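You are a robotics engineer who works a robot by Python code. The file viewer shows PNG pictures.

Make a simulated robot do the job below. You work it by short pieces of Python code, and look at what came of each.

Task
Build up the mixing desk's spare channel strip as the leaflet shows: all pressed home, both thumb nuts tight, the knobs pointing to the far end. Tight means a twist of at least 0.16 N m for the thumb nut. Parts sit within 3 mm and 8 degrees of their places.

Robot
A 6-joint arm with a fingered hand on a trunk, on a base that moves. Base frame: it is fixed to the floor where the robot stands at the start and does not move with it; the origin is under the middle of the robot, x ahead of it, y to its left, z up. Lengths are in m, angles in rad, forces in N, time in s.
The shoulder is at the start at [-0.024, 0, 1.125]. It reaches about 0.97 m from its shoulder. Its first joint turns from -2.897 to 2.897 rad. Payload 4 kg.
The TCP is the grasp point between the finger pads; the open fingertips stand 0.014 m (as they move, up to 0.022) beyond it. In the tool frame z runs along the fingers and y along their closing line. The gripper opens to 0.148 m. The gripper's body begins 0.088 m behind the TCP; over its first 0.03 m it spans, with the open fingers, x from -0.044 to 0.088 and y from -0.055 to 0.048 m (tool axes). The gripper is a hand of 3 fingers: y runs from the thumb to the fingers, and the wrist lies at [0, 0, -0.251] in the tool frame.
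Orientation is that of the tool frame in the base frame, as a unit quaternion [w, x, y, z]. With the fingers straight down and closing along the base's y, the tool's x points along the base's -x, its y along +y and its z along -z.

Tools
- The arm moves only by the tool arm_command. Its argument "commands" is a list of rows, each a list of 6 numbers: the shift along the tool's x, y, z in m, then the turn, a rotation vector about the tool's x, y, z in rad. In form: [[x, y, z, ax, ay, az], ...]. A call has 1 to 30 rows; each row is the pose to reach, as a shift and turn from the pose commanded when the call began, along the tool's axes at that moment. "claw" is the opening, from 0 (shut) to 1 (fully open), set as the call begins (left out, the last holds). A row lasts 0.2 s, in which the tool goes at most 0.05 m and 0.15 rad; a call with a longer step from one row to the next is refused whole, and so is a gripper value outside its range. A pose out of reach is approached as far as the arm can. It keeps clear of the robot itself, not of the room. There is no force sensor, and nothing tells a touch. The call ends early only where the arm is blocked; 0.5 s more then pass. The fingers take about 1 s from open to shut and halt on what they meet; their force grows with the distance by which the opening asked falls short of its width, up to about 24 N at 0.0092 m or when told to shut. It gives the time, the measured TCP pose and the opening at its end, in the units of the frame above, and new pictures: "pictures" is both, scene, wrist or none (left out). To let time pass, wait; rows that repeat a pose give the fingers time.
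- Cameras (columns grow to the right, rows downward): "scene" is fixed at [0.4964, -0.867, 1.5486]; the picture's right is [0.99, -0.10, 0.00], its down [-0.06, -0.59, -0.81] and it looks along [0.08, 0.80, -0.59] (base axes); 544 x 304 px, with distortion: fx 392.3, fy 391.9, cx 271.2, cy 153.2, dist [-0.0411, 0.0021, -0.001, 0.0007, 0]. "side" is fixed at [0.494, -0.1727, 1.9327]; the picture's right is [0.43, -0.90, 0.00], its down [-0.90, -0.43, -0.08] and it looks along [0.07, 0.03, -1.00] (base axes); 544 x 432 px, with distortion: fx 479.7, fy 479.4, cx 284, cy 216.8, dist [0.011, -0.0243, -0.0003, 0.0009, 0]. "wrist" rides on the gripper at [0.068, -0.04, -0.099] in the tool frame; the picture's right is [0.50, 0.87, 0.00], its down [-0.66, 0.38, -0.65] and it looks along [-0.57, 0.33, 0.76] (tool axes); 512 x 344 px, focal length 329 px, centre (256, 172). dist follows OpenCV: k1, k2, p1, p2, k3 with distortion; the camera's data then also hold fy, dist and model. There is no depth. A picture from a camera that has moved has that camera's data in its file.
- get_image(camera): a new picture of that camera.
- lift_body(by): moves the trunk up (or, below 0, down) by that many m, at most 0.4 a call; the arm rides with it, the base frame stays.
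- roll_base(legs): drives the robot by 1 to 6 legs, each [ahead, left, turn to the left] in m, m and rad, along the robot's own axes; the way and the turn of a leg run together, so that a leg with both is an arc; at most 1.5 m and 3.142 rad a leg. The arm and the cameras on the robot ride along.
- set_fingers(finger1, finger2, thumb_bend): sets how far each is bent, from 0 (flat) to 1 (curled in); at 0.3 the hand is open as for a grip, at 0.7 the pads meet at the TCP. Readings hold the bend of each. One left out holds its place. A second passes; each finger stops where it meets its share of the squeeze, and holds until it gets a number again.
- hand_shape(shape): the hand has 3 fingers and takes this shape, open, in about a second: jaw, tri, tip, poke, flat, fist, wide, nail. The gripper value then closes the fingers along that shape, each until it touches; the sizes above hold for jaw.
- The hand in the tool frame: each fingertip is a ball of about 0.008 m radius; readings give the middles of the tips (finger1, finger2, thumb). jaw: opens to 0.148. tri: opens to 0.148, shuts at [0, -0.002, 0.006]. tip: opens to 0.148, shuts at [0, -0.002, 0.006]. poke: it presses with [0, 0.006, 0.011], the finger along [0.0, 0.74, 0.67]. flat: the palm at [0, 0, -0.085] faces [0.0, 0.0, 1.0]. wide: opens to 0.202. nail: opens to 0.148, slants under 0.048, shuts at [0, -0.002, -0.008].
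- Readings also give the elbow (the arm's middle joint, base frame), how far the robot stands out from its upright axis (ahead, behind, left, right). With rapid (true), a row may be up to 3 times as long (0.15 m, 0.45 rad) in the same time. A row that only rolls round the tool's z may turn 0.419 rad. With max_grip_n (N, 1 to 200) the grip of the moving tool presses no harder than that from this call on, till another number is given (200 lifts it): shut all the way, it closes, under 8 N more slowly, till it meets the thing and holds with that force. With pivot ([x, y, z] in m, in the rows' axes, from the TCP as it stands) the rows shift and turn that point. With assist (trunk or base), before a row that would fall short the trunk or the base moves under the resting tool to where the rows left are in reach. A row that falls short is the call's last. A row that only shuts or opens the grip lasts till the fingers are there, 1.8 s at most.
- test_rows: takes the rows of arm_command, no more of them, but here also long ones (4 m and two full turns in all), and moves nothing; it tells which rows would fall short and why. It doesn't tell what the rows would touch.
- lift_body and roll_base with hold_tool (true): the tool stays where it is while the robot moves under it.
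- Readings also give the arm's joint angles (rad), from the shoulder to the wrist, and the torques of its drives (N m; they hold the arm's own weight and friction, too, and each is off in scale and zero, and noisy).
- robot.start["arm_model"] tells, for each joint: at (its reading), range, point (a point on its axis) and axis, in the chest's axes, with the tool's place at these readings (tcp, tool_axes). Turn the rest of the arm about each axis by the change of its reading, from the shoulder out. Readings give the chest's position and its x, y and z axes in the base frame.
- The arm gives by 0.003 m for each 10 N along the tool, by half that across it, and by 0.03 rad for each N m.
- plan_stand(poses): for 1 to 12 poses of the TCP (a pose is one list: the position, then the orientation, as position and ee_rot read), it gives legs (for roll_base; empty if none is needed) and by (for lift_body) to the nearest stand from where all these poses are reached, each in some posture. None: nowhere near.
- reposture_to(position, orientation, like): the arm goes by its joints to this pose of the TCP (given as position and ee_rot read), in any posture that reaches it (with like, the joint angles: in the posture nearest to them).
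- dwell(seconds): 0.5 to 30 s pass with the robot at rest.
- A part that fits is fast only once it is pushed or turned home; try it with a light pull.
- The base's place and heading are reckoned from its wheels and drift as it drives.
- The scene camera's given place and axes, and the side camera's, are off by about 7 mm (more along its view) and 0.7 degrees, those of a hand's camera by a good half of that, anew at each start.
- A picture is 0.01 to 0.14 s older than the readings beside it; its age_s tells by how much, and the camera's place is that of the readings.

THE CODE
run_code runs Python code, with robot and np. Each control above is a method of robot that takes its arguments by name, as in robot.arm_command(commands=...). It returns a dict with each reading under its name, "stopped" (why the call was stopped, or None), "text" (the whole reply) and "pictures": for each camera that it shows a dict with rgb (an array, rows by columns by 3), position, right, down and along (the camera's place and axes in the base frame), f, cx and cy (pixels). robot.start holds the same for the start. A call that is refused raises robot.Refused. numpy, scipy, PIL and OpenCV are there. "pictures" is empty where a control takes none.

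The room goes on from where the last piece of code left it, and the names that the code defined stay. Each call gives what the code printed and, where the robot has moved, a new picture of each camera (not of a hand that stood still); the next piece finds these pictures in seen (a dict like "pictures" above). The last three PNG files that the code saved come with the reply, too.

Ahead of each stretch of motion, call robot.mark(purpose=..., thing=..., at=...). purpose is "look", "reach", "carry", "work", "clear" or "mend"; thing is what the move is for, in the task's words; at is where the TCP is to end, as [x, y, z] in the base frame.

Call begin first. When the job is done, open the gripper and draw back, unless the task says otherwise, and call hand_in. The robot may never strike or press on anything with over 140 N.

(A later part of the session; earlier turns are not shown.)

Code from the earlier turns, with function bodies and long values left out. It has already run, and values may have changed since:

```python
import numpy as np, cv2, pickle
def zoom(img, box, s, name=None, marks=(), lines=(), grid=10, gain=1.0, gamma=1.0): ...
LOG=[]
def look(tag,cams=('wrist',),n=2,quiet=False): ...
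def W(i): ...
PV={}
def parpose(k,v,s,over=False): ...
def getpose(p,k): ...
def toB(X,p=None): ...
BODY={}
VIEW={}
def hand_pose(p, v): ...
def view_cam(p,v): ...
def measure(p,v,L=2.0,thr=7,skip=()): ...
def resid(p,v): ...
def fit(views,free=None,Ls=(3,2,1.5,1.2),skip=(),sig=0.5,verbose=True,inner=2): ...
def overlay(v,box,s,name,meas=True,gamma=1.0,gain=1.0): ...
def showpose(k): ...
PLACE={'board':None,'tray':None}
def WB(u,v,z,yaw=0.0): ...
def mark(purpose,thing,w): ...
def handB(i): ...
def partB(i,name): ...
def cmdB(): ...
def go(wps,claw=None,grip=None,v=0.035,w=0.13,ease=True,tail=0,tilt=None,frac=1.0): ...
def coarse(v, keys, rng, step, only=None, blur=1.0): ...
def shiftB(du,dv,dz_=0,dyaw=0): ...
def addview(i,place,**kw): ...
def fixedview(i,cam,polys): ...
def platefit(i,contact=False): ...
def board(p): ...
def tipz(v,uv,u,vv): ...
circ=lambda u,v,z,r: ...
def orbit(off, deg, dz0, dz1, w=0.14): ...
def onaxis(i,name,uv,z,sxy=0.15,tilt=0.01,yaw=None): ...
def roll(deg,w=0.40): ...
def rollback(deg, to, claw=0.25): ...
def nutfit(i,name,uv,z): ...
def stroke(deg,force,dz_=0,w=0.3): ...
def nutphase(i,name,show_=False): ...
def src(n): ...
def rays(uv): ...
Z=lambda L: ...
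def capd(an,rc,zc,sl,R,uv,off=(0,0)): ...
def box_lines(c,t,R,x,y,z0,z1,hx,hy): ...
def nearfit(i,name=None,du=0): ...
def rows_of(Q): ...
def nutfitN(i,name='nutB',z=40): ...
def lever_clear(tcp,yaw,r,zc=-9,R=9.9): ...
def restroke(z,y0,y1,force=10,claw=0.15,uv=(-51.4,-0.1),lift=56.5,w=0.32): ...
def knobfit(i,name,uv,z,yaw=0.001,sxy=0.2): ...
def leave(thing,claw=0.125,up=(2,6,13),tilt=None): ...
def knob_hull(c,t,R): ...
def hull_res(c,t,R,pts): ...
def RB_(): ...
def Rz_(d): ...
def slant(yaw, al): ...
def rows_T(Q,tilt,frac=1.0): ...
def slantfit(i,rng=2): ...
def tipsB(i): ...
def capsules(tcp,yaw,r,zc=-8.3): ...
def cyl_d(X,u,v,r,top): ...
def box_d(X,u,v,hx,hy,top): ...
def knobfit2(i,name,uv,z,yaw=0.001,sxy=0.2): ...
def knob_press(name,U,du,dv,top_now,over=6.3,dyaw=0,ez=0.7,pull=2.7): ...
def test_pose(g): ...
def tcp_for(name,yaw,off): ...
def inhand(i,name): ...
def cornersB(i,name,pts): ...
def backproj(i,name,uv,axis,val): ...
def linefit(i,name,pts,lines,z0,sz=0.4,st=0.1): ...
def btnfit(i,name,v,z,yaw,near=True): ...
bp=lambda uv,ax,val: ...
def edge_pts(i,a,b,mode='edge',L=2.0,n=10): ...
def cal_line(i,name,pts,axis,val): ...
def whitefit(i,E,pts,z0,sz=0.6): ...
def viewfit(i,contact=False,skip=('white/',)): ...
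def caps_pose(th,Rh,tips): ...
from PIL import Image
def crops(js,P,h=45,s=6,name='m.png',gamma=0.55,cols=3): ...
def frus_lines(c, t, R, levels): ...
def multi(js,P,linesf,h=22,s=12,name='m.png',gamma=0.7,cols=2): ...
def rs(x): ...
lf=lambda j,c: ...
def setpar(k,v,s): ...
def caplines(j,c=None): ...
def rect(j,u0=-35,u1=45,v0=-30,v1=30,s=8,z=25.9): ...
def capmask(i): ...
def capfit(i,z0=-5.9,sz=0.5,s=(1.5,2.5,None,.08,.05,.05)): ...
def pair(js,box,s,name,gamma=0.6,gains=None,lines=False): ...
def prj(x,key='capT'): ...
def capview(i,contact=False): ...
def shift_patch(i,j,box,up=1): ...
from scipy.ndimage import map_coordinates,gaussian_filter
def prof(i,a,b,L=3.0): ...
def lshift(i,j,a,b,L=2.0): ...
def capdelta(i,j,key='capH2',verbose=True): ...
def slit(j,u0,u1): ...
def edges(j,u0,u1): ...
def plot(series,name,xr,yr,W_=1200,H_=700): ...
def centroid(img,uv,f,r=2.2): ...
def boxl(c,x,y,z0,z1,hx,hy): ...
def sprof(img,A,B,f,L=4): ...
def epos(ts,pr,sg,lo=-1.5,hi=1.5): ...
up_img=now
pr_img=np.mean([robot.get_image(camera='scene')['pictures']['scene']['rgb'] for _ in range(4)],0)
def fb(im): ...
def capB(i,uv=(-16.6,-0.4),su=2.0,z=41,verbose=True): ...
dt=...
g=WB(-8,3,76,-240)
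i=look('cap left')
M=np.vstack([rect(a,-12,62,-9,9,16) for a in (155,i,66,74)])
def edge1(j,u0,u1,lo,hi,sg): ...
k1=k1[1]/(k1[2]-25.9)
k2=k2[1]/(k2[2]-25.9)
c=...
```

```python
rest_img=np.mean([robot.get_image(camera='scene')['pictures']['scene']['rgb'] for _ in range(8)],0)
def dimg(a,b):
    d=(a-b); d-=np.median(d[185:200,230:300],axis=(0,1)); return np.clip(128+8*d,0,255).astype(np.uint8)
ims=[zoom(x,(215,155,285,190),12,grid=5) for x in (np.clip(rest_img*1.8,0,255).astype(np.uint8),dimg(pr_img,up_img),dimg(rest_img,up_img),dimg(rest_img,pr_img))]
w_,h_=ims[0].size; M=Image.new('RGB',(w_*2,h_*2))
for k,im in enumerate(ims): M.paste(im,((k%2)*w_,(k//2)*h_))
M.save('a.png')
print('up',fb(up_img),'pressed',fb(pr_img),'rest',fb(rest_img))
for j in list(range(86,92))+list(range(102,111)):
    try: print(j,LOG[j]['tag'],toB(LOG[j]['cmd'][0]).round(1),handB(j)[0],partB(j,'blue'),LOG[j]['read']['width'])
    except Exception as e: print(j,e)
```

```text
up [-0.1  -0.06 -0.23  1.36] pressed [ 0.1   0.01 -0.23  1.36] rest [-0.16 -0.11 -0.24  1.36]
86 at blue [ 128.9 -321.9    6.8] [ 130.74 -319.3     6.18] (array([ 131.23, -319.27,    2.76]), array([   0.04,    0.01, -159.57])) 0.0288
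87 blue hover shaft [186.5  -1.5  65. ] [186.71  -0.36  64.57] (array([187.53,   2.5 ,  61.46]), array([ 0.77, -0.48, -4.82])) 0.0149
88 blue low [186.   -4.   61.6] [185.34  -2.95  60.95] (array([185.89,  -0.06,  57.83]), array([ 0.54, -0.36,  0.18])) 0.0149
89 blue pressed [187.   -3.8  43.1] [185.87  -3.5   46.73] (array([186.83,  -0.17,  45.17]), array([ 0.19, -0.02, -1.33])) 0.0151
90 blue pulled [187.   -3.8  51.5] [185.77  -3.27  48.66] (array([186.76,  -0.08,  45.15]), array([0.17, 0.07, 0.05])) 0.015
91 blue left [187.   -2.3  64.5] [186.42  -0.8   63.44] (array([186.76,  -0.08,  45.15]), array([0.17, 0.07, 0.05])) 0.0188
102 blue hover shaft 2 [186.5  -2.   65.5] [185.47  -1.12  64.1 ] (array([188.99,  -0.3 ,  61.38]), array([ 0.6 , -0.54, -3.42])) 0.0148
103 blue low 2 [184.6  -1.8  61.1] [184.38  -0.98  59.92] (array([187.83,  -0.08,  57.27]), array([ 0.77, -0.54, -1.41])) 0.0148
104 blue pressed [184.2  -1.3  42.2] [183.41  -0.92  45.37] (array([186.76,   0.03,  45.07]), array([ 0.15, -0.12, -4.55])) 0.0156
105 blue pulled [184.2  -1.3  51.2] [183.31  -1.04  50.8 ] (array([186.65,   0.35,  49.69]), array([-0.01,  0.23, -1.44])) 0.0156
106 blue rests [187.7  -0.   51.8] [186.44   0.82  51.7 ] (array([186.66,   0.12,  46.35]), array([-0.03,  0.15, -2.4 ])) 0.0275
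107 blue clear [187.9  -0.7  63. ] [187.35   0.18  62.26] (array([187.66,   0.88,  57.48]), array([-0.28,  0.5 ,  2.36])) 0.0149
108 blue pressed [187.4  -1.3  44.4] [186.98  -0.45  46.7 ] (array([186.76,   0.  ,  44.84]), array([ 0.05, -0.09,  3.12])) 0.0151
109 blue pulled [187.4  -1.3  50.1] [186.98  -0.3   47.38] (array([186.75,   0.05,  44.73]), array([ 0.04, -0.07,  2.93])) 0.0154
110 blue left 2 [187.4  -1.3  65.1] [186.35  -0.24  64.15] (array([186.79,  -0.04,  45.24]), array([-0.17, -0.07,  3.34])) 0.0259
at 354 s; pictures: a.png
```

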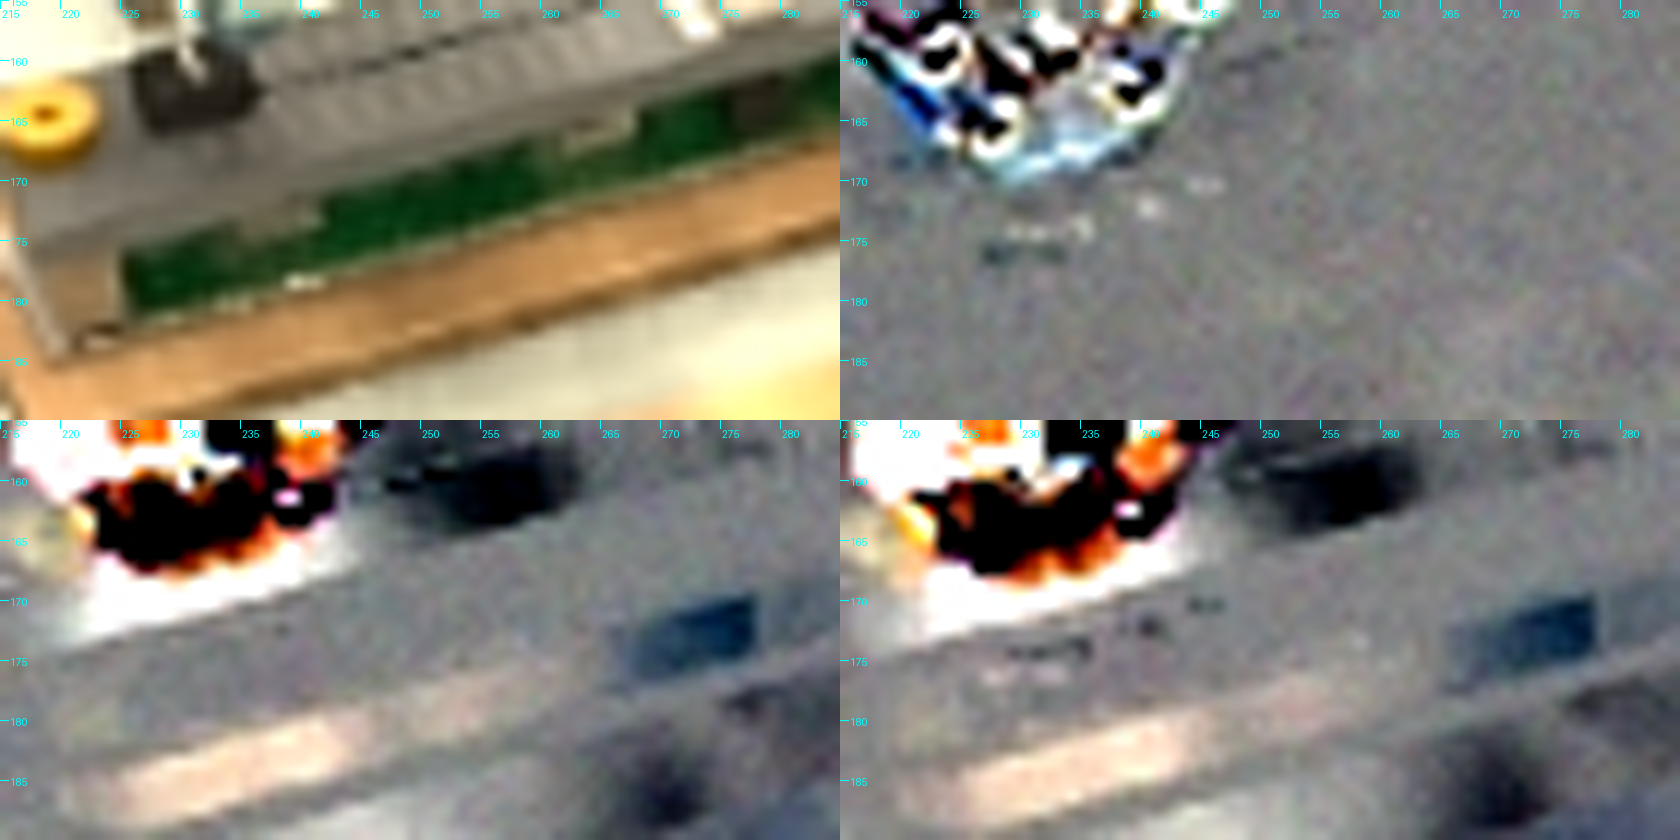

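```python
print([s for s in BODY['board'](PV)])
out=[]
for j in range(11,157):
    if j in VIEW:
        c=view_cam(PV,j)
        for u_ in (0,30,60,78):
            for sg in (-1,1):
                Q=np.array([u_,sg*8.8,0.]); uv=c.proj(Q); d=c.C-Q
                if -d@c.R[:,2]>0 and 0<uv[0]<512 and 0<uv[1]<344 and sg*d[1]>0:
                    z_at=d[2]*(26.9-8.8)/abs(d[1])
                    if z_at<14 or j<29: out.append((j,LOG[j]['tag'],u_,sg,uv.round(0),round(z_at,1),round(np.linalg.norm(d)),int(VIEW[j]['mask'][int(uv[1]),int(uv[0])])))
for o in out: print(o)
```

```text
, np.float64(1.4300693901374224)), ('sockN', 'Bt', 0, 0, np.float64(-6.024272166210217), -0.0, np.float64(9.034080945709805), np.float64(9.034080945709805)), ('holeN', 'P', 0, 0, 0, 0, 1.5, 1.5), ('sockF', 'Bt', np.float64(79.85558411993524), 0, np.float64(-6.024272166210217), -0.0, np.float64(9.034080945709805), np.float64(9.034080945709805)), ('holeF', 'P', np.float64(79.85558411993524), 0, 0, 0, 1.5, 1.5), ('s1', 'Bt', np.float64(260.65505607626295), 0, np.float64(-6.024272166210217), 0, np.float64(15.0002730942414), np.float64(15.0002730942414)), ('s1h', 'P', np.float64(253.57228966473463), np.float64(0.0), 0, 0, 1.4, 1.4), ('s1h', 'P', np.float64(267.53961550229707), np.float64(6.017682681346998), 0, 0, 1.4, 1.4), ('s1h', 'P', np.float64(267.53961550229707), np.float64(-6.017682681346998), 0, 0, 1.4, 1.4), ('s2', 'Bt', np.float64(300.452307760083), 0, np.float64(-6.024272166210217), 0, np.float64(15.014520550852597), np.float64(15.014520550852597)), ('s2h', 'P', np.float64(308.5271793492971), np.float64(0.0), 0, 0, 1.4, 1.4), ('s2h', 'P', np.float64(295.291471478547), np.float64(6.882893134575257), 0, 0, 1.4, 1.4), ('s2h', 'P', np.float64(295.291471478547), np.float64(-6.882893134575257),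 0, 0, 1.4, 1.4), ('sw', 'Bts', np.float64(116.85112773195837), np.float64(12.94611091363684), np.float64(-6.024272166210217), np.float64(21.187584264415865), np.float64(6.710248304472507), np.float64(6.710248304472507)), ('stem', 'Bs', np.float64(116.85112773195837), np.float64(12.94611091363684), np.float64(21.187584264415865), np.float64(32.06310828605063), np.float64(2.5087759443241877), np.float64(2.5087759443241877)), ('stemtip', 'Btn', np.float64(116.85112773195837), np.float64(12.94611091363684), np.float64(32.06310828605063), np.float64(34.56310828605063), np.float64(1.9387817661535591), np.float64(1.9387817661535591)), ('sw', 'Bts', np.float64(116.85112773195837), np.float64(-12.94611091363684), np.float64(-6.024272166210217), np.float64(21.187584264415865), np.float64(6.710248304472507), np.float64(6.710248304472507)), ('stem', 'Bs', np.float64(116.85112773195837), np.float64(-12.94611091363684), np.float64(21.187584264415865), np.float64(32.06310828605063), np.float64(2.5087759443241877), np.float64(2.5087759443241877)), ('stemtip', 'Btn', np.float64(116.85112773195837), np.float64(-12.94611091363684), np.float64(32.06310828605063), np.float64(34.56310828605063), np.float64(1.9387817661535591), np.float64(1.9387817661535591)), ('pot', 'Ctos', np.float64(152.85079138189602), 0, np.float64(-6.024272166210217), np.float64(18.6258953621811), np.float64(7.882285794421195), np.float64(7.882285794421195)), ('collar', 'C', np.float64(152.85079138189602), 0, np.float64(18.6258953621811), np.float64(25.265335993808986), 3.6, 3.6), ('shaft', 'Cs', np.float64(152.85079138189602), 0, np.float64(26.265335993808986), np.float64(36.3974627121546), np.float64(2.9889796587048894), np.float64(2.9889796587048894)), ('shafttip', 'Ctn', np.float64(152.85079138189602), 0, np.float64(36.3974627121546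), np.float64(38.8974627121546), np.float64(1.796042343361578), np.float64(1.796042343361578)), ('pot', 'Ctos', np.float64(186.79758186500118), 0, np.float64(-6.024272166210217), np.float64(18.6258953621811), np.float64(7.882285794421195), np.float64(7.882285794421195)), ('collar', 'C', np.float64(186.79758186500118), 0, np.float64(18.6258953621811), np.float64(25.265335993808986), 3.6, 3.6), ('shaft', 'Cs', np.float64(186.79758186500118), 0, np.float64(26.265335993808986), np.float64(36.3974627121546), np.float64(2.9889796587048894), np.float64(2.9889796587048894)), ('shafttip', 'Ctn', np.float64(186.79758186500118), 0, np.float64(36.3974627121546), np.float64(38.8974627121546), np.float64(1.796042343361578), np.float64(1.796042343361578)), ('pot', 'Ctos', np.float64(220.74437234810637), 0, np.float64(-6.024272166210217), np.float64(18.6258953621811), np.float64(7.882285794421195), np.float64(7.882285794421195)), ('collar', 'C', np.float64(220.74437234810637), 0, np.float64(18.6258953621811), np.float64(25.265335993808986), 3.6, 3.6), ('shaft', 'Cs', np.float64(220.74437234810637), 0, np.float64(26.265335993808986), np.float64(36.3974627121546), np.float64(2.9889796587048894), np.float64(2.9889796587048894)), ('shafttip', 'Ctn', np.float64(220.74437234810637), 0, np.float64(36.3974627121546), np.float64(38.8974627121546), np.float64(1.796042343361578), np.float64(1.796042343361578)), ('ear', 'Bto', np.float64(144.74815317499215), np.float64(53.98384367639787), np.float64(-28.23269558930858), np.float64(-25.444521426384547), np.float64(11.484474595240668), np.float64(12.363940459133307)), ('earhead', 'Ctob', np.float64(144.74815317499215), np.float64(56.96775498557957), np.float64(-25.444521426384547), np.float64(-22.740415273019973), np.float64(4.5948135660648335), np.float64(4.5948135660648335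)), ('ear', 'Bto', np.float64(144.74815317499215), np.float64(-53.98384367639787), np.float64(-28.23269558930858), np.float64(-25.444521426384547), np.float64(11.484474595240668), np.float64(12.363940459133307)), ('earhead', 'Ctob', np.float64(144.74815317499215), np.float64(-56.96775498557957), np.float64(-25.444521426384547), np.float64(-22.740415273019973), np.float64(4.5948135660648335), np.float64(4.5948135660648335))]
(11, 'at can', 60, -1, array([486., 313.]), np.float64(7.3), 286, 1)
(11, 'at can', 78, -1, array([458., 319.]), np.float64(7.3), 285, 1)
(12, 'can gripped', 60, -1, array([483., 312.]), np.float64(7.4), 285, 1)
(12, 'can gripped', 78, -1, array([454., 318.]), np.float64(7.4), 284, 1)
(32, 'at nut A', 0, -1, array([447., 312.]), np.float64(7.7), 268, 1)
(32, 'at nut A', 30, -1, array([401., 322.]), np.float64(7.7), 269, 1)
(32, 'at nut A', 60, -1, array([358., 331.]), np.float64(7.7), 273, 0)
(32, 'at nut A', 78, -1, array([335., 336.]), np.float64(7.7), 277, 0)
(33, 'after nut slip', 0, -1, array([444., 311.]), np.float64(7.7), 266, 1)
(33, 'after nut slip', 30, -1, array([398., 321.]), np.float64(7.7), 267, 1)
(33, 'after nut slip', 60, -1, array([356., 331.]), np.float64(7.7), 272, 0)
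(33, 'after nut slip', 78, -1, array([332., 336.]), np.float64(7.7), 276, 0)
(34, 'at nut A again', 0, -1, array([475., 336.]), np.float64(6.4), 323, 1)
(35, 'nut A gripped', 0, -1, array([475., 338.]), np.float64(6.3), 323, 1)
(36, 'nut A lifted', 0, -1, array([467., 321.]), np.float64(7.0), 328, 1)
(36, 'nut A lifted', 30, -1, array([428., 331.]), np.float64(7.0), 332, 1)
(36, 'nut A lifted', 60, -1, array([393., 340.]), np.float64(7.0), 339, 1)
(56, 'nut B hover', 0, -1, array([452., 327.]), np.float64(6.9), 382, 1)
(56, 'nut B hover', 30, -1, array([420., 336.]), np.float64(6.9), 387, 1)
(58, 'nut B lifted', 0, -1, array([460., 343.]), np.float64(6.3), 378, 1)
(92, 'red hover', 0, -1, array([451., 294.]), np.float64(8.5), 328, 1)
(92, 'red hover', 30, -1, array([413., 302.]), np.float64(8.5), 325, 1)
(92, 'red hover', 60, -1, array([377., 308.]), np.float64(8.5), 325, 0)
(92, 'red hover', 78, -1, array([356., 312.]), np.float64(8.5), 326, 0)
(99, 'blue over tray', 78, -1, array([502., 256.]), np.float64(7.4), 316, 0)
(100, 'blue stood', 78, -1, array([507., 264.]), np.float64(7.0), 313, 0)
(101, 'at blue 2', 30, -1, array([511., 302.]), np.float64(7.6), 291, 0)
(101, 'at blue 2', 60, -1, array([469., 319.]), np.float64(7.6), 299, 1)
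(101, 'at blue 2', 78, -1, array([447., 328.]), np.float64(7.6), 306, 1)
(128, 'white hover', 0, -1, array([190., 313.]), np.float64(9.8), 286, 0)
(128, 'white hover', 30, -1, array([155., 301.]), np.float64(9.8), 275, 0)
(128, 'white hover', 60, -1, array([118., 287.]), np.float64(9.8), 267, 1)
(128, 'white hover', 78, -1, array([ 93., 278.]), np.float64(9.8), 264, 1)
(129, 'at white', 0, -1, array([186., 334.]), np.float64(8.5), 282, 0)
(129, 'at white', 30, -1, array([150., 322.]), np.float64(8.5), 270, 0)
(129, 'at white', 60, -1, array([111., 308.]), np.float64(8.5), 262, 1)
(129, 'at white', 78, -1, array([ 84., 300.]), np.float64(8.5), 258, 1)
at 354 s; pictures: none, as the robot has not moved
```

```python
def sockl(j,c,zf=0.0):
    t=np.zeros(3); R=np.eye(3); P=lambda *a:c.proj(np.array(a,float)); L=[]
    for u_ in (0,79.86):
        L+=[[P(u_-9.03,-9.03,z),P(u_+9.03,-9.03,z)] for z in (0,-6.02)]+[[P(u_+s_*9.03,-9.03,0),P(u_+s_*9.03,-9.03,-6.02)] for s_ in (-1,1)]
    L+=[[P(-32.3,-8.8,zf),P(-12,-8.8,zf)],[P(14,-8.8,zf),P(66,-8.8,zf)],[P(-64,-26.3,15.5),P(120,-26.3,15.5)]]
    return L
def tile(items,name,s,cols=2,lines=True,gamma=0.6,gain=1.3):
    ims=[zoom(W(j),box,s,lines=sockl(j,view_cam(PV,j)) if lines else (),gamma=gamma,gain=gain,grid=10) for j,box in items]
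    w_=max(im.size[0] for im in ims); h_=max(im.size[1] for im in ims); M=Image.new('RGB',(w_*cols,h_*((len(ims)+cols-1)//cols)))
    for k,im in enumerate(ims): M.paste(im,((k%cols)*w_,(k//cols)*h_))
    M.save(name)
items=[(128,(140,284,230,344)),(129,(140,284,230,344)),(92,(315,284,405,344)),(32,(295,284,385,344)),(99,(422,226,512,286)),(11,(422,284,512,344))]
tile(items,'a.png',8,lines=False); tile(items,'b.png',8)
```

```text
at 354 s; pictures: a.png, b.png
```

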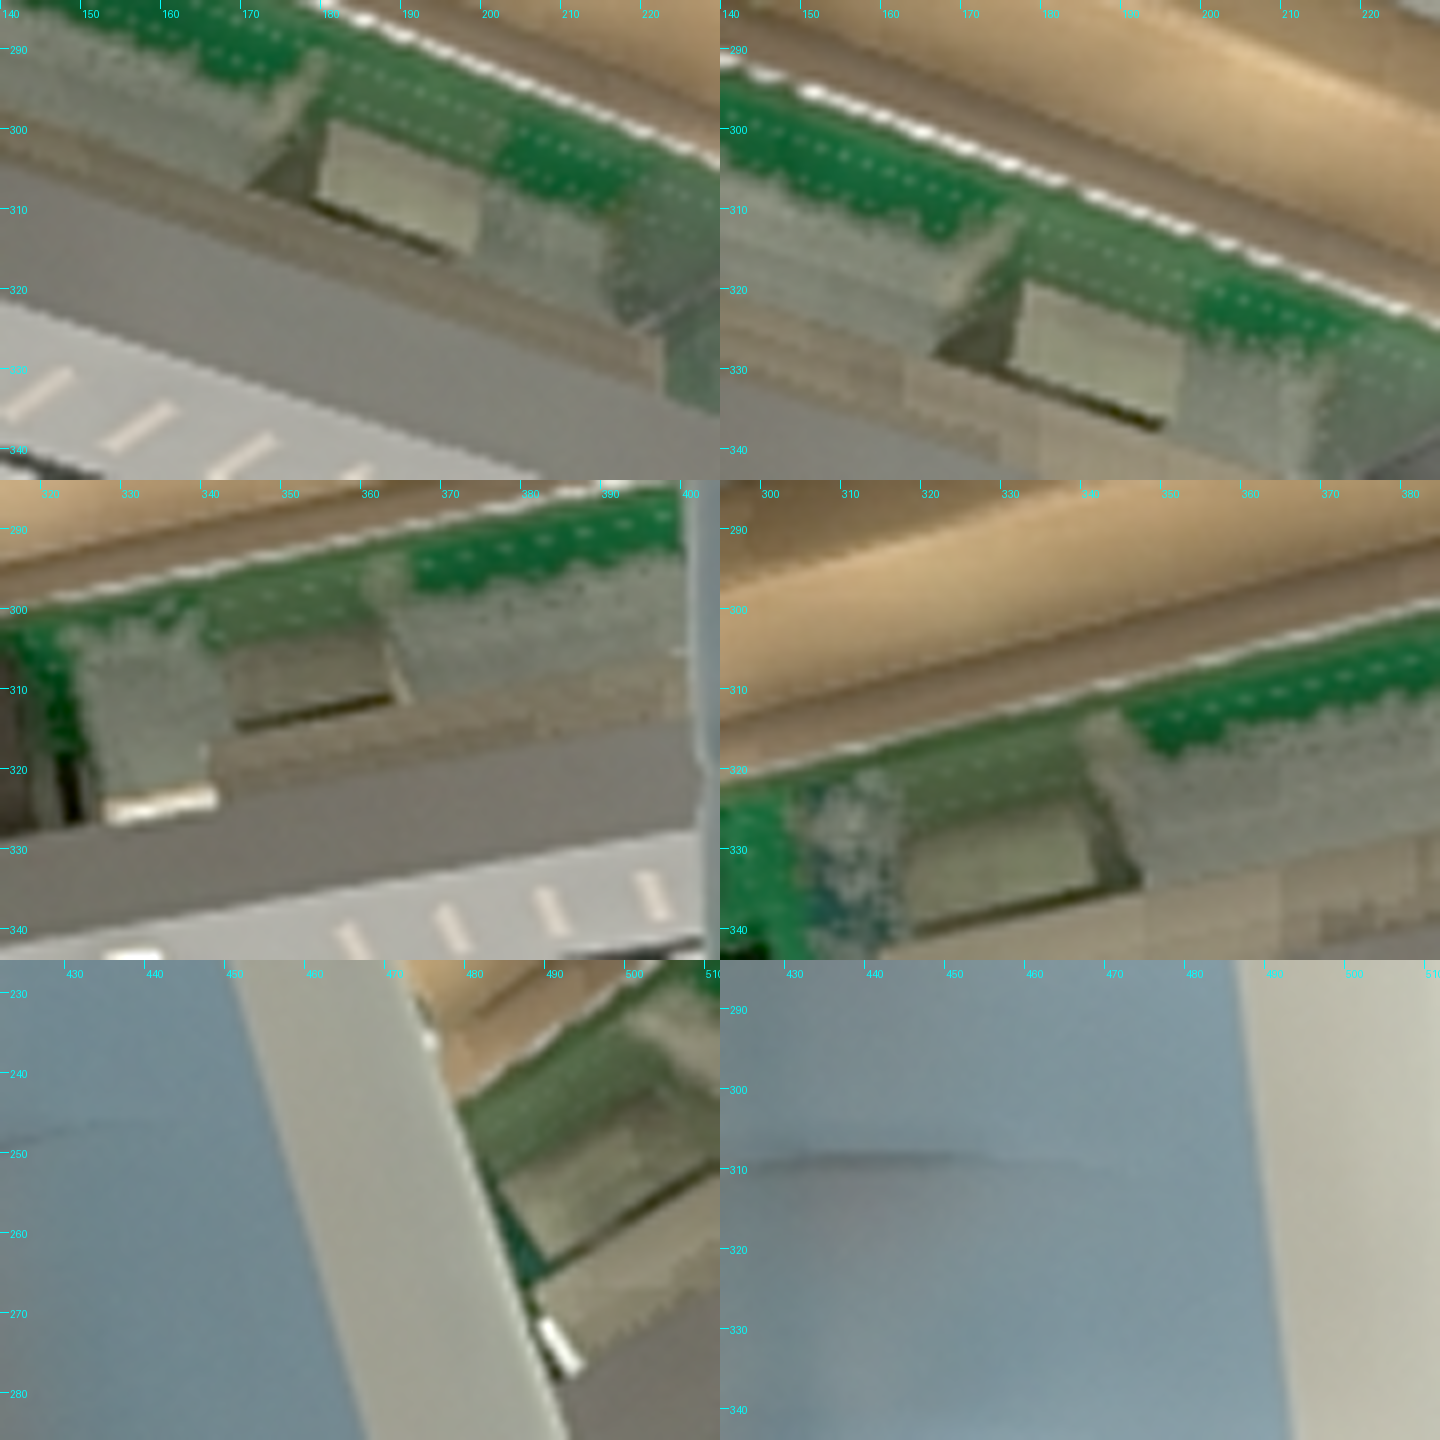

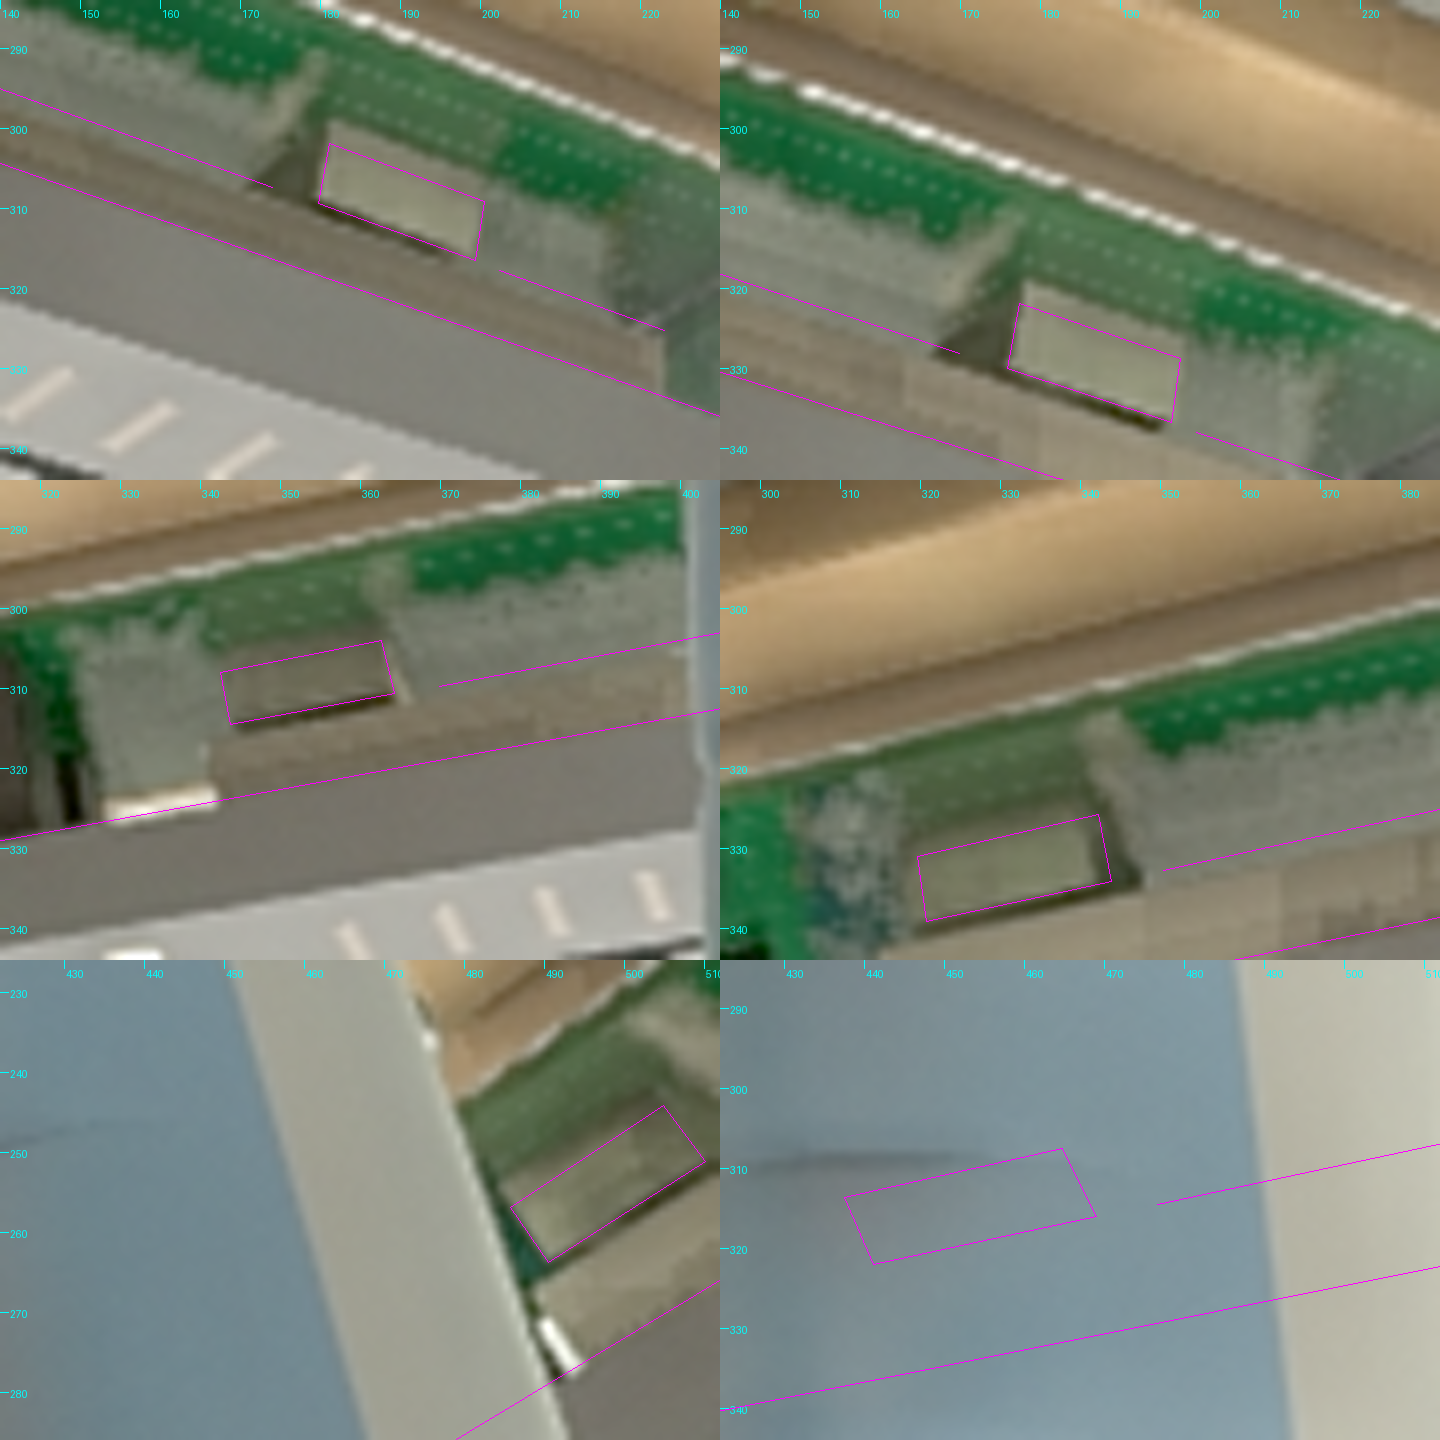

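```python
g=WB(0.6,-1.4,64.2,-210)
mark('mend','fader cap',g)
go([g],v=0.015)
def plateview(i,contact=False):
    addview(i,PLACE,**(dict(cmdw=0,sp=1.2) if contact else {})); VIEW[i]['skip']=('cap/',)
    coarse(i,['V%d.%d'%(i,k) for k in range(3)],(3,3,3),(.3,.3,.4),only=('plate','board','ticks','nut'))
    fit([i],free=lambda k:k.startswith('V%d.'%i),Ls=(2,1.5,1.2)); c=view_cam(PV,i).C; print(cmdB(),handB(i),'k %.3f'%(c[1]/(c[2]-25.9)))
i=look('finger over cap'); plateview(i)
th,Rh=hand_pose(PV,i); tips=np.array(LOG[i]['read']['fingertips'])*1e3
r2=np.hypot(*tips[1,:2]); X=capsules(th,-210,(np.hypot(*tips[0,:2]),r2,35.5)); print([x[0].round(1) for x in X])
c=view_cam(PV,i); ctr=X[1][0]; an=np.linspace(0,2*np.pi,25); d=ctr-c.C; d/=np.linalg.norm(d); e1=np.cross(d,[0,0,1]); e1/=np.linalg.norm(e1); e2=np.cross(d,e1)
U=c.proj(ctr+10*(np.cos(an)[:,None]*e1+np.sin(an)[:,None]*e2))
zoom(W(i),(200,80,320,215),8,'b.png',gamma=0.6,gain=1.2,lines=caplines(i)+[[U[n],U[n+1]] for n in range(24)],marks=[c.proj(ctr*[1,1,0]+[0,0,42.3])])
```

```text
#157 finger over cap cmd [0.4895 0.0039 0.909 ] -192.89 | pic-cmd mm [ 0.58 -0.41  0.7 ] rot deg [-0.11  0.13  0.09] | read-pic [ 0.7   2.11 -1.12]
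   w 0.0307 [0.66, 0.66, 0.55] [[0.0132, 0.0074, 0.0066], [-0.0133, 0.0081, 0.0061], [-0.0006, -0.0355, 0.0064]] q [-0.01, 0.222, 0.0, 2.388, -0.01, 0.403, 1.82] tq [0.44, -11.97, -0.03, -4.02, 0.1, -0.07, 0.07] chest [0.1265, -0.0002, 1.1302]
fit {157: (443, 0.22)}
(array([ 0.6, -1.4, 64.2]), -210.0) (array([ 3.71,  0.01, 64.04]), array([  0.13,   0.3 , 149.84])) k 0.019
[array([ 12.6, -15.4,  55.7]), array([-14.6,   0. ,  55.7]), array([22.8, 33.1, 55.7])]
at 356 s; pictures: scene, wrist, side, b.png
```

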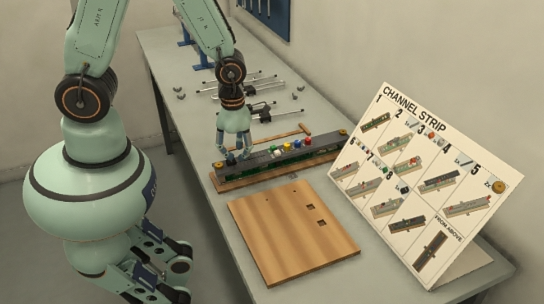

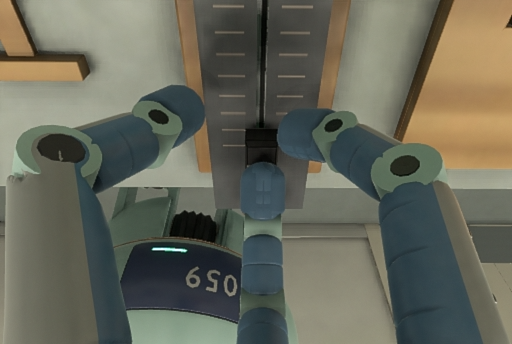

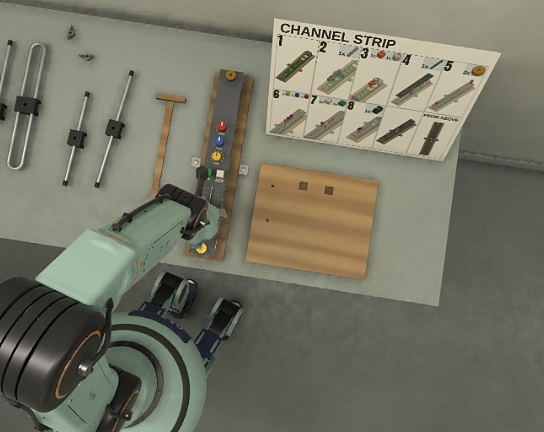

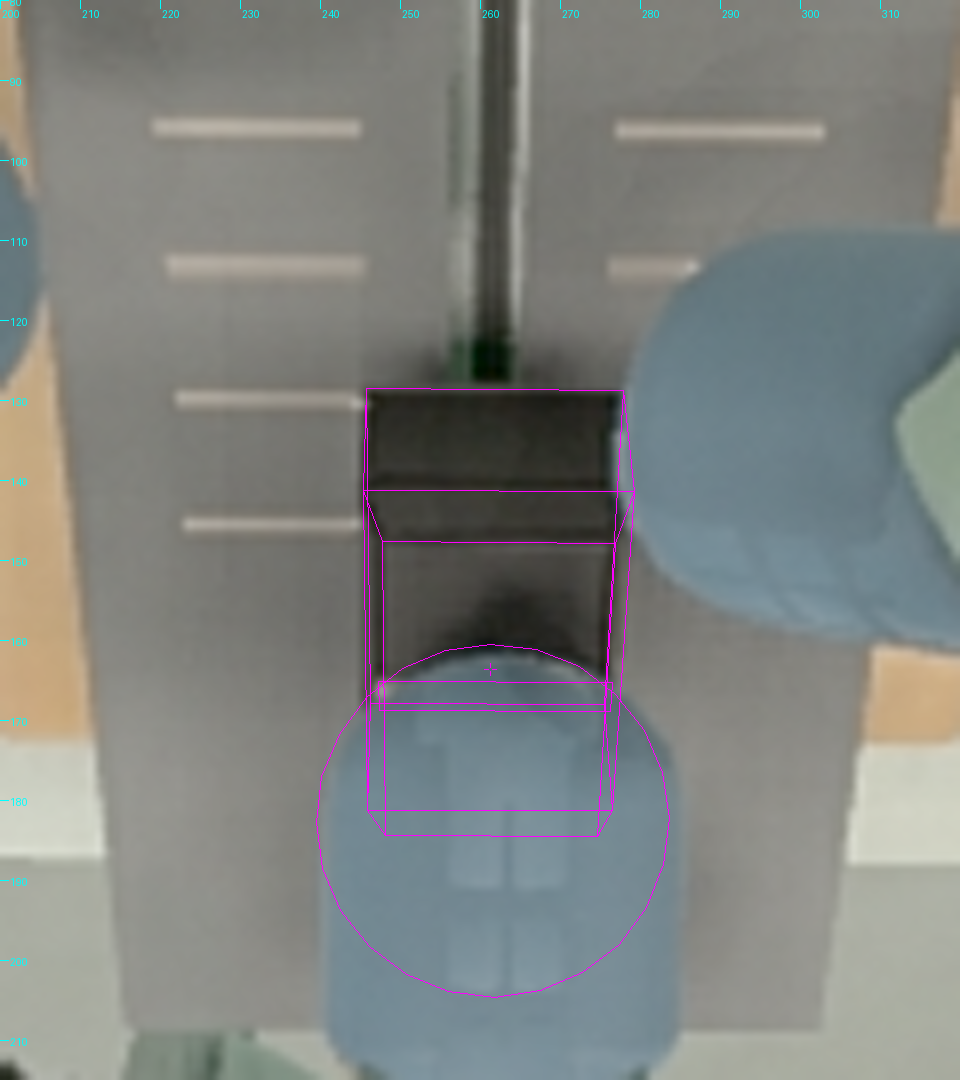

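```python
g=shiftB(0,0.3,55.0-64.2)
mark('mend','fader cap',g)
go([shiftB(0,0.3,-2.5),g],v=0.002,ease=False)
i=look('finger press'); plateview(i,True)
def capz(i,ref=157):
    # height of the cap against picture ref from its far-end edges, cap held on its axis
    out=[]
    for P in ((12.76,0,-14.38),(12.76,0,-4.5),(11.68,0,0)):
        v=[]
        for j in (ref,i):
            c=view_cam(PV,j); t=getpose(PV,'capF')[:3]; us=np.arange(-4,4.001,0.02)
            Q=t+np.array(P)+np.c_[0*us,0*us,us]; img=np.asarray(W(j),float).mean(2)
            pr=np.mean([map_coordinates(img,(c.proj(Q+[0,y,0])-0.5).T[::-1],order=3) for y in (2.5,3.2,3.9,4.6,5.3,-3,-4)],0); v.append(np.gradient(pr))
        m=np.abs(us)<1.6; ss=np.arange(-2.3,2.3,0.02); cc=[np.corrcoef(v[0][m],np.interp(us[m]+s_,us,v[1]))[0,1] for s_ in ss]; out.append((round(float(ss[np.argmax(cc)]),2),round(float(max(cc)),2)))
    return out
print(capz(i))
def slitc(j,u0,u1):
    a=edge1(j,u0,u1,0.2,1.9,-1); b=edge1(j,u0,u1,-1.5,-0.4,1); return round(a,2),round(b,2)
for j in (157,i): print(j,[slitc(j,u0,u0+8) for u0 in (0,12,24,36,48)])
pair([157,i],(225,105,305,200),9,'b.png',gains=[1.3,1.3],lines=True)
```

```text
#158 finger press cmd [0.4894 0.0042 0.8998] -192.89 | pic-cmd mm [-2.13 -0.1   4.71] rot deg [-0.23  0.41  0.02] | read-pic [ 0.61  0.52 -0.34]
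   w 0.0307 [0.66, 0.67, 0.55] [[0.0132, 0.0074, 0.0066], [-0.0119, 0.0076, 0.0043], [-0.0006, -0.0355, 0.0064]] q [-0.012, 0.236, 0.0, 2.393, -0.017, 0.389, 1.829] tq [-1.14, -9.75, 0.15, -3.56, 0.24, -0.88, 0.08] chest [0.1258, -0.0006, 1.1302]
fit {158: (447, 0.25)}
(array([ 0.6, -1.1, 55. ]), -210.0) (array([ 1.23,  0.37, 58.89]), array([  0.13,   0.66, 150.11])) k 0.026
[(-1.12, 0.99), (-0.8, 0.97), (-1.0, 0.97)]
157 [(1.16, -0.97), (1.04, -1.1), (1.05, -1.2), (0.98, -1.28), (0.82, -1.34)]
158 [(1.29, -0.86), (1.2, -0.9), (1.3, -0.93), (1.24, -1.09), (1.13, -1.06)]
at 357 s; pictures: scene, wrist, side, b.png
```

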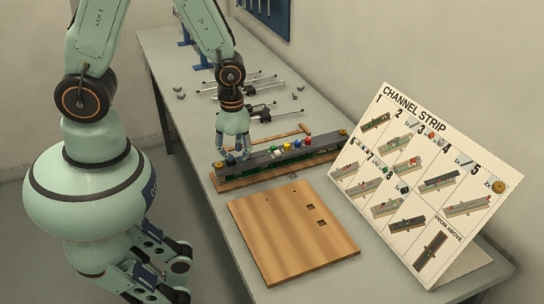

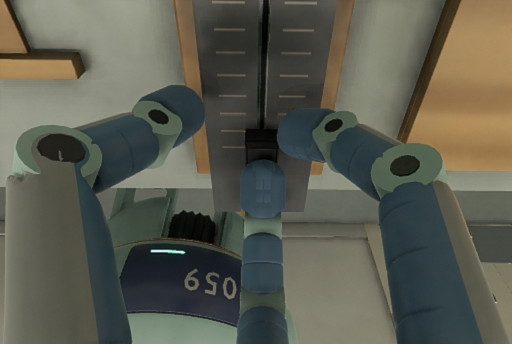

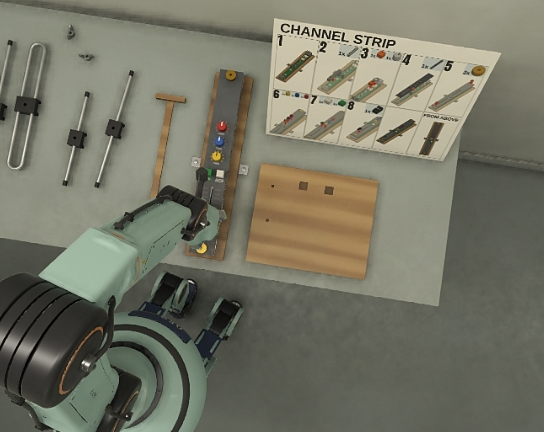

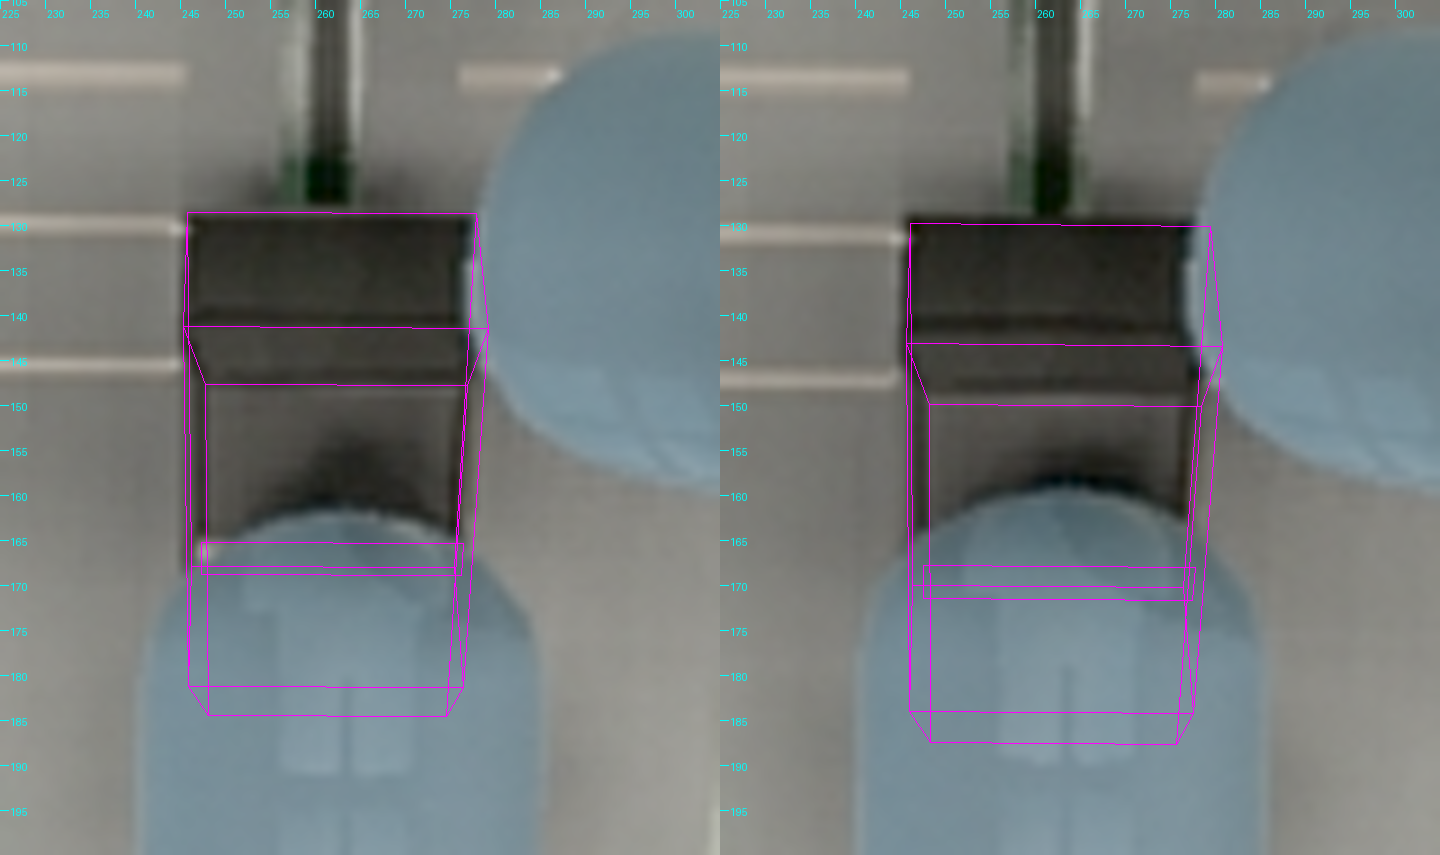

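```python
g=shiftB(0,0,9.2)
mark('clear','fader cap',g)
go([g],v=0.002,ease=False)
i=look('finger off'); plateview(i)
print(capz(i))
for j in (157,158,i): print(j,[slitc(j,u0,u0+8) for u0 in (0,12,24,36,48)])
pair([157,i],(225,105,305,200),9,'b.png',gains=[1.3,1.3],lines=True)
```

```text
#159 finger off cmd [0.4894 0.0042 0.909 ] -192.89 | pic-cmd mm [-0.57  0.88  0.04] rot deg [-0.07  0.25  0.01] | read-pic [ 0.84 -0.67 -0.36]
   w 0.0307 [0.66, 0.67, 0.55] [[0.0132, 0.0074, 0.0066], [-0.0108, 0.0091, 0.0066], [-0.0006, -0.0355, 0.0064]] q [-0.01, 0.22, 0.0, 2.391, -0.01, 0.401, 1.82] tq [-0.11, -12.85, 0.18, -3.48, 0.09, -0.05, 0.01] chest [0.1265, -0.0003, 1.1302]
fit {159: (445, 0.27)}
(array([ 0.6, -1.1, 64.2]), -210.0) (array([ 3.03, -0.03, 63.84]), array([  0.16,   0.29, 150.06])) k 0.021
[(-0.02, 1.0), (0.12, 0.96), (-0.08, 0.92)]
157 [(1.16, -0.97), (1.04, -1.1), (1.05, -1.2), (0.98, -1.28), (0.82, -1.34)]
158 [(1.29, -0.86), (1.2, -0.9), (1.3, -0.93), (1.24, -1.09), (1.13, -1.06)]
159 [(0.81, -1.41), (0.81, -1.19), (0.88, -1.22), (0.98, -1.33), (0.96, -1.3)]
at 359 s; pictures: scene, wrist, side, b.png
```

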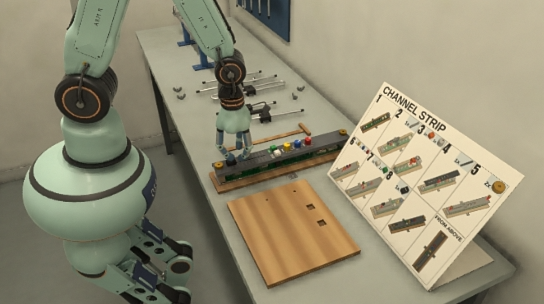

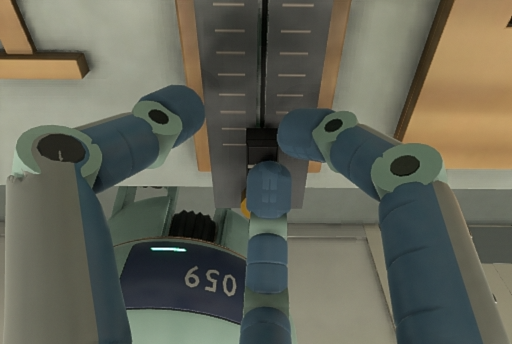

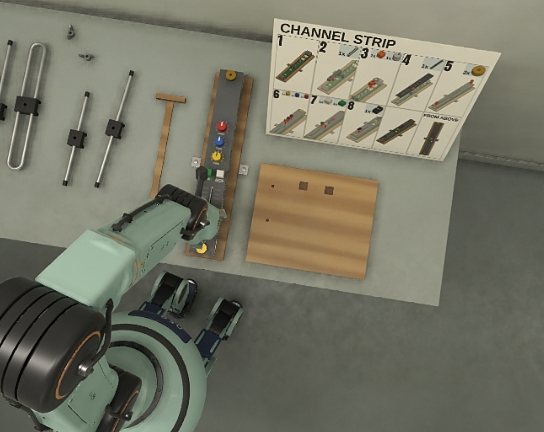

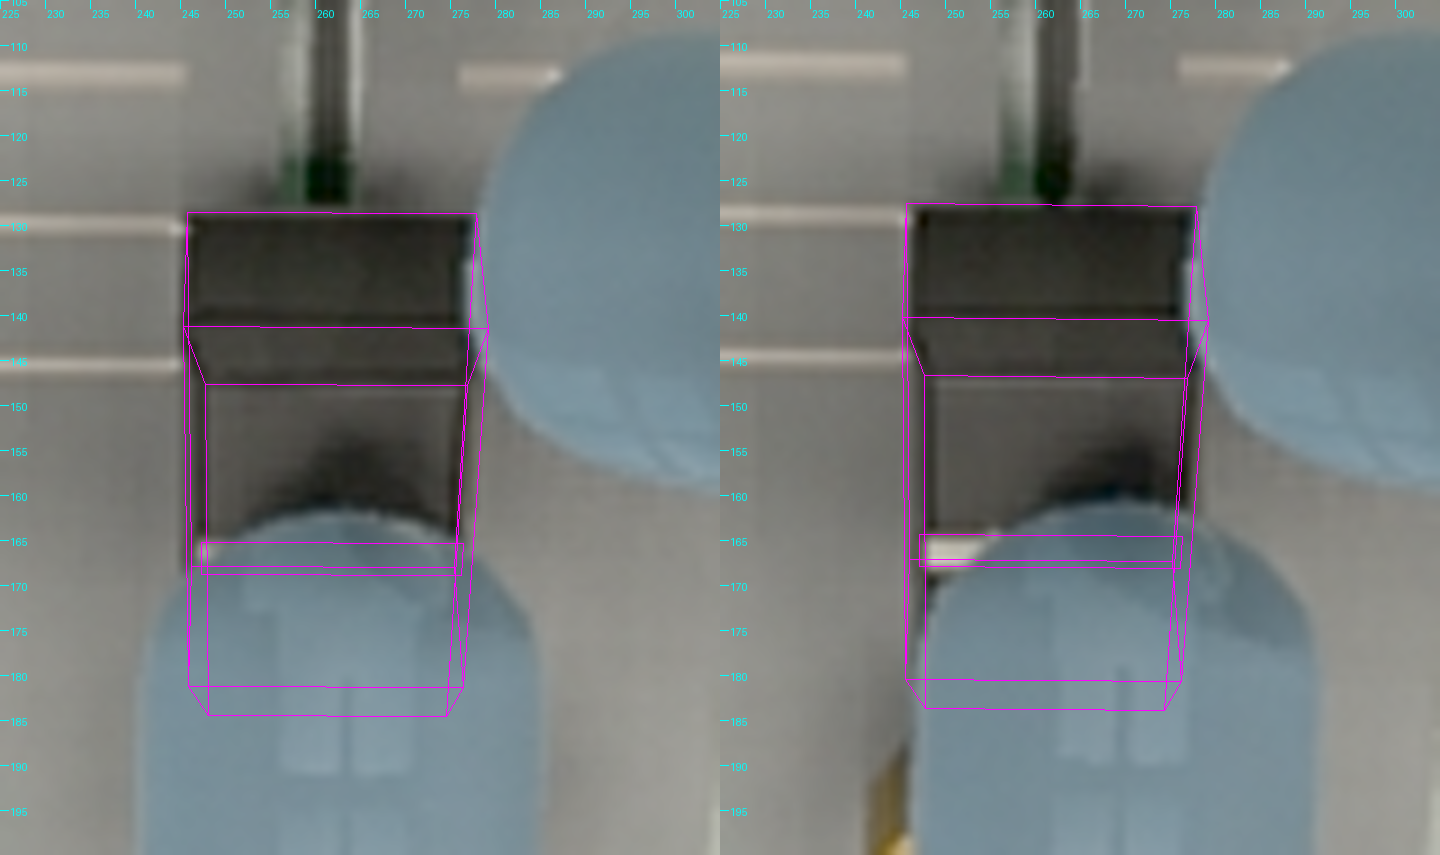

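```python
a=shiftB(0,3.0,-2.3); b=shiftB(1.5,3.0,-6.5); g=shiftB(5.5,3.0,-11.5)
mark('mend','fader cap',g)
go([a,b,g],v=0.002,ease=False)
i=look('finger press 2'); plateview(i,True)
print(capz(i))
for j in (159,i): print(j,[slitc(j,u0,u0+8) for u0 in (0,12,24,36,48)])
pr2_img=np.mean([robot.get_image(camera='scene')['pictures']['scene']['rgb'] for _ in range(6)],0)
print('up',fb(up_img),'pressed',fb(pr_img),'rest',fb(rest_img),'now',fb(pr2_img))
pair([159,i],(225,105,305,200),9,'b.png',gains=[1.3,1.3],lines=True)
zoom(dimg(pr2_img,rest_img),(215,155,285,190),14,'a.png',grid=5)
```

```text
#160 finger press 2 cmd [0.4938 0.0087 0.8975] -192.89 | pic-cmd mm [-4.37 -1.99  6.28] rot deg [-0.3   0.81  0.08] | read-pic [0.47 2.22 1.09]
   w 0.0307 [0.66, 0.67, 0.55] [[0.0132, 0.0074, 0.0066], [-0.0128, 0.0068, 0.0056], [-0.0006, -0.0355, 0.0064]] q [-0.024, 0.243, 0.0, 2.377, -0.026, 0.405, 1.848] tq [-1.33, -8.41, 0.0, -5.44, 0.36, -2.45, 0.07] chest [0.1257, -0.0002, 1.1283]
fit {160: (461, 0.24)}
(array([ 6.1,  1.9, 52.7]), -210.0) (array([ 4.5 ,  2.93, 59.2 ]), array([  0.1 ,   1.06, 150.1 ])) k 0.046
[(-2.0, 0.96), (-2.08, 0.9), (-2.26, 0.93)]
159 [(0.81, -1.41), (0.81, -1.19), (0.88, -1.22), (0.98, -1.33), (0.96, -1.3)]
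160 [(0.95, -1.13), (0.97, -1.07), (1.03, -1.06), (1.12, -1.12), (1.12, -1.23)]
up [-0.1  -0.06 -0.23  1.36] pressed [ 0.1   0.01 -0.23  1.36] rest [-0.16 -0.11 -0.24  1.36] now [ 0.02  0.04 -0.07  1.34]
at 361 s; pictures: scene, wrist, side, b.png, a.png
```

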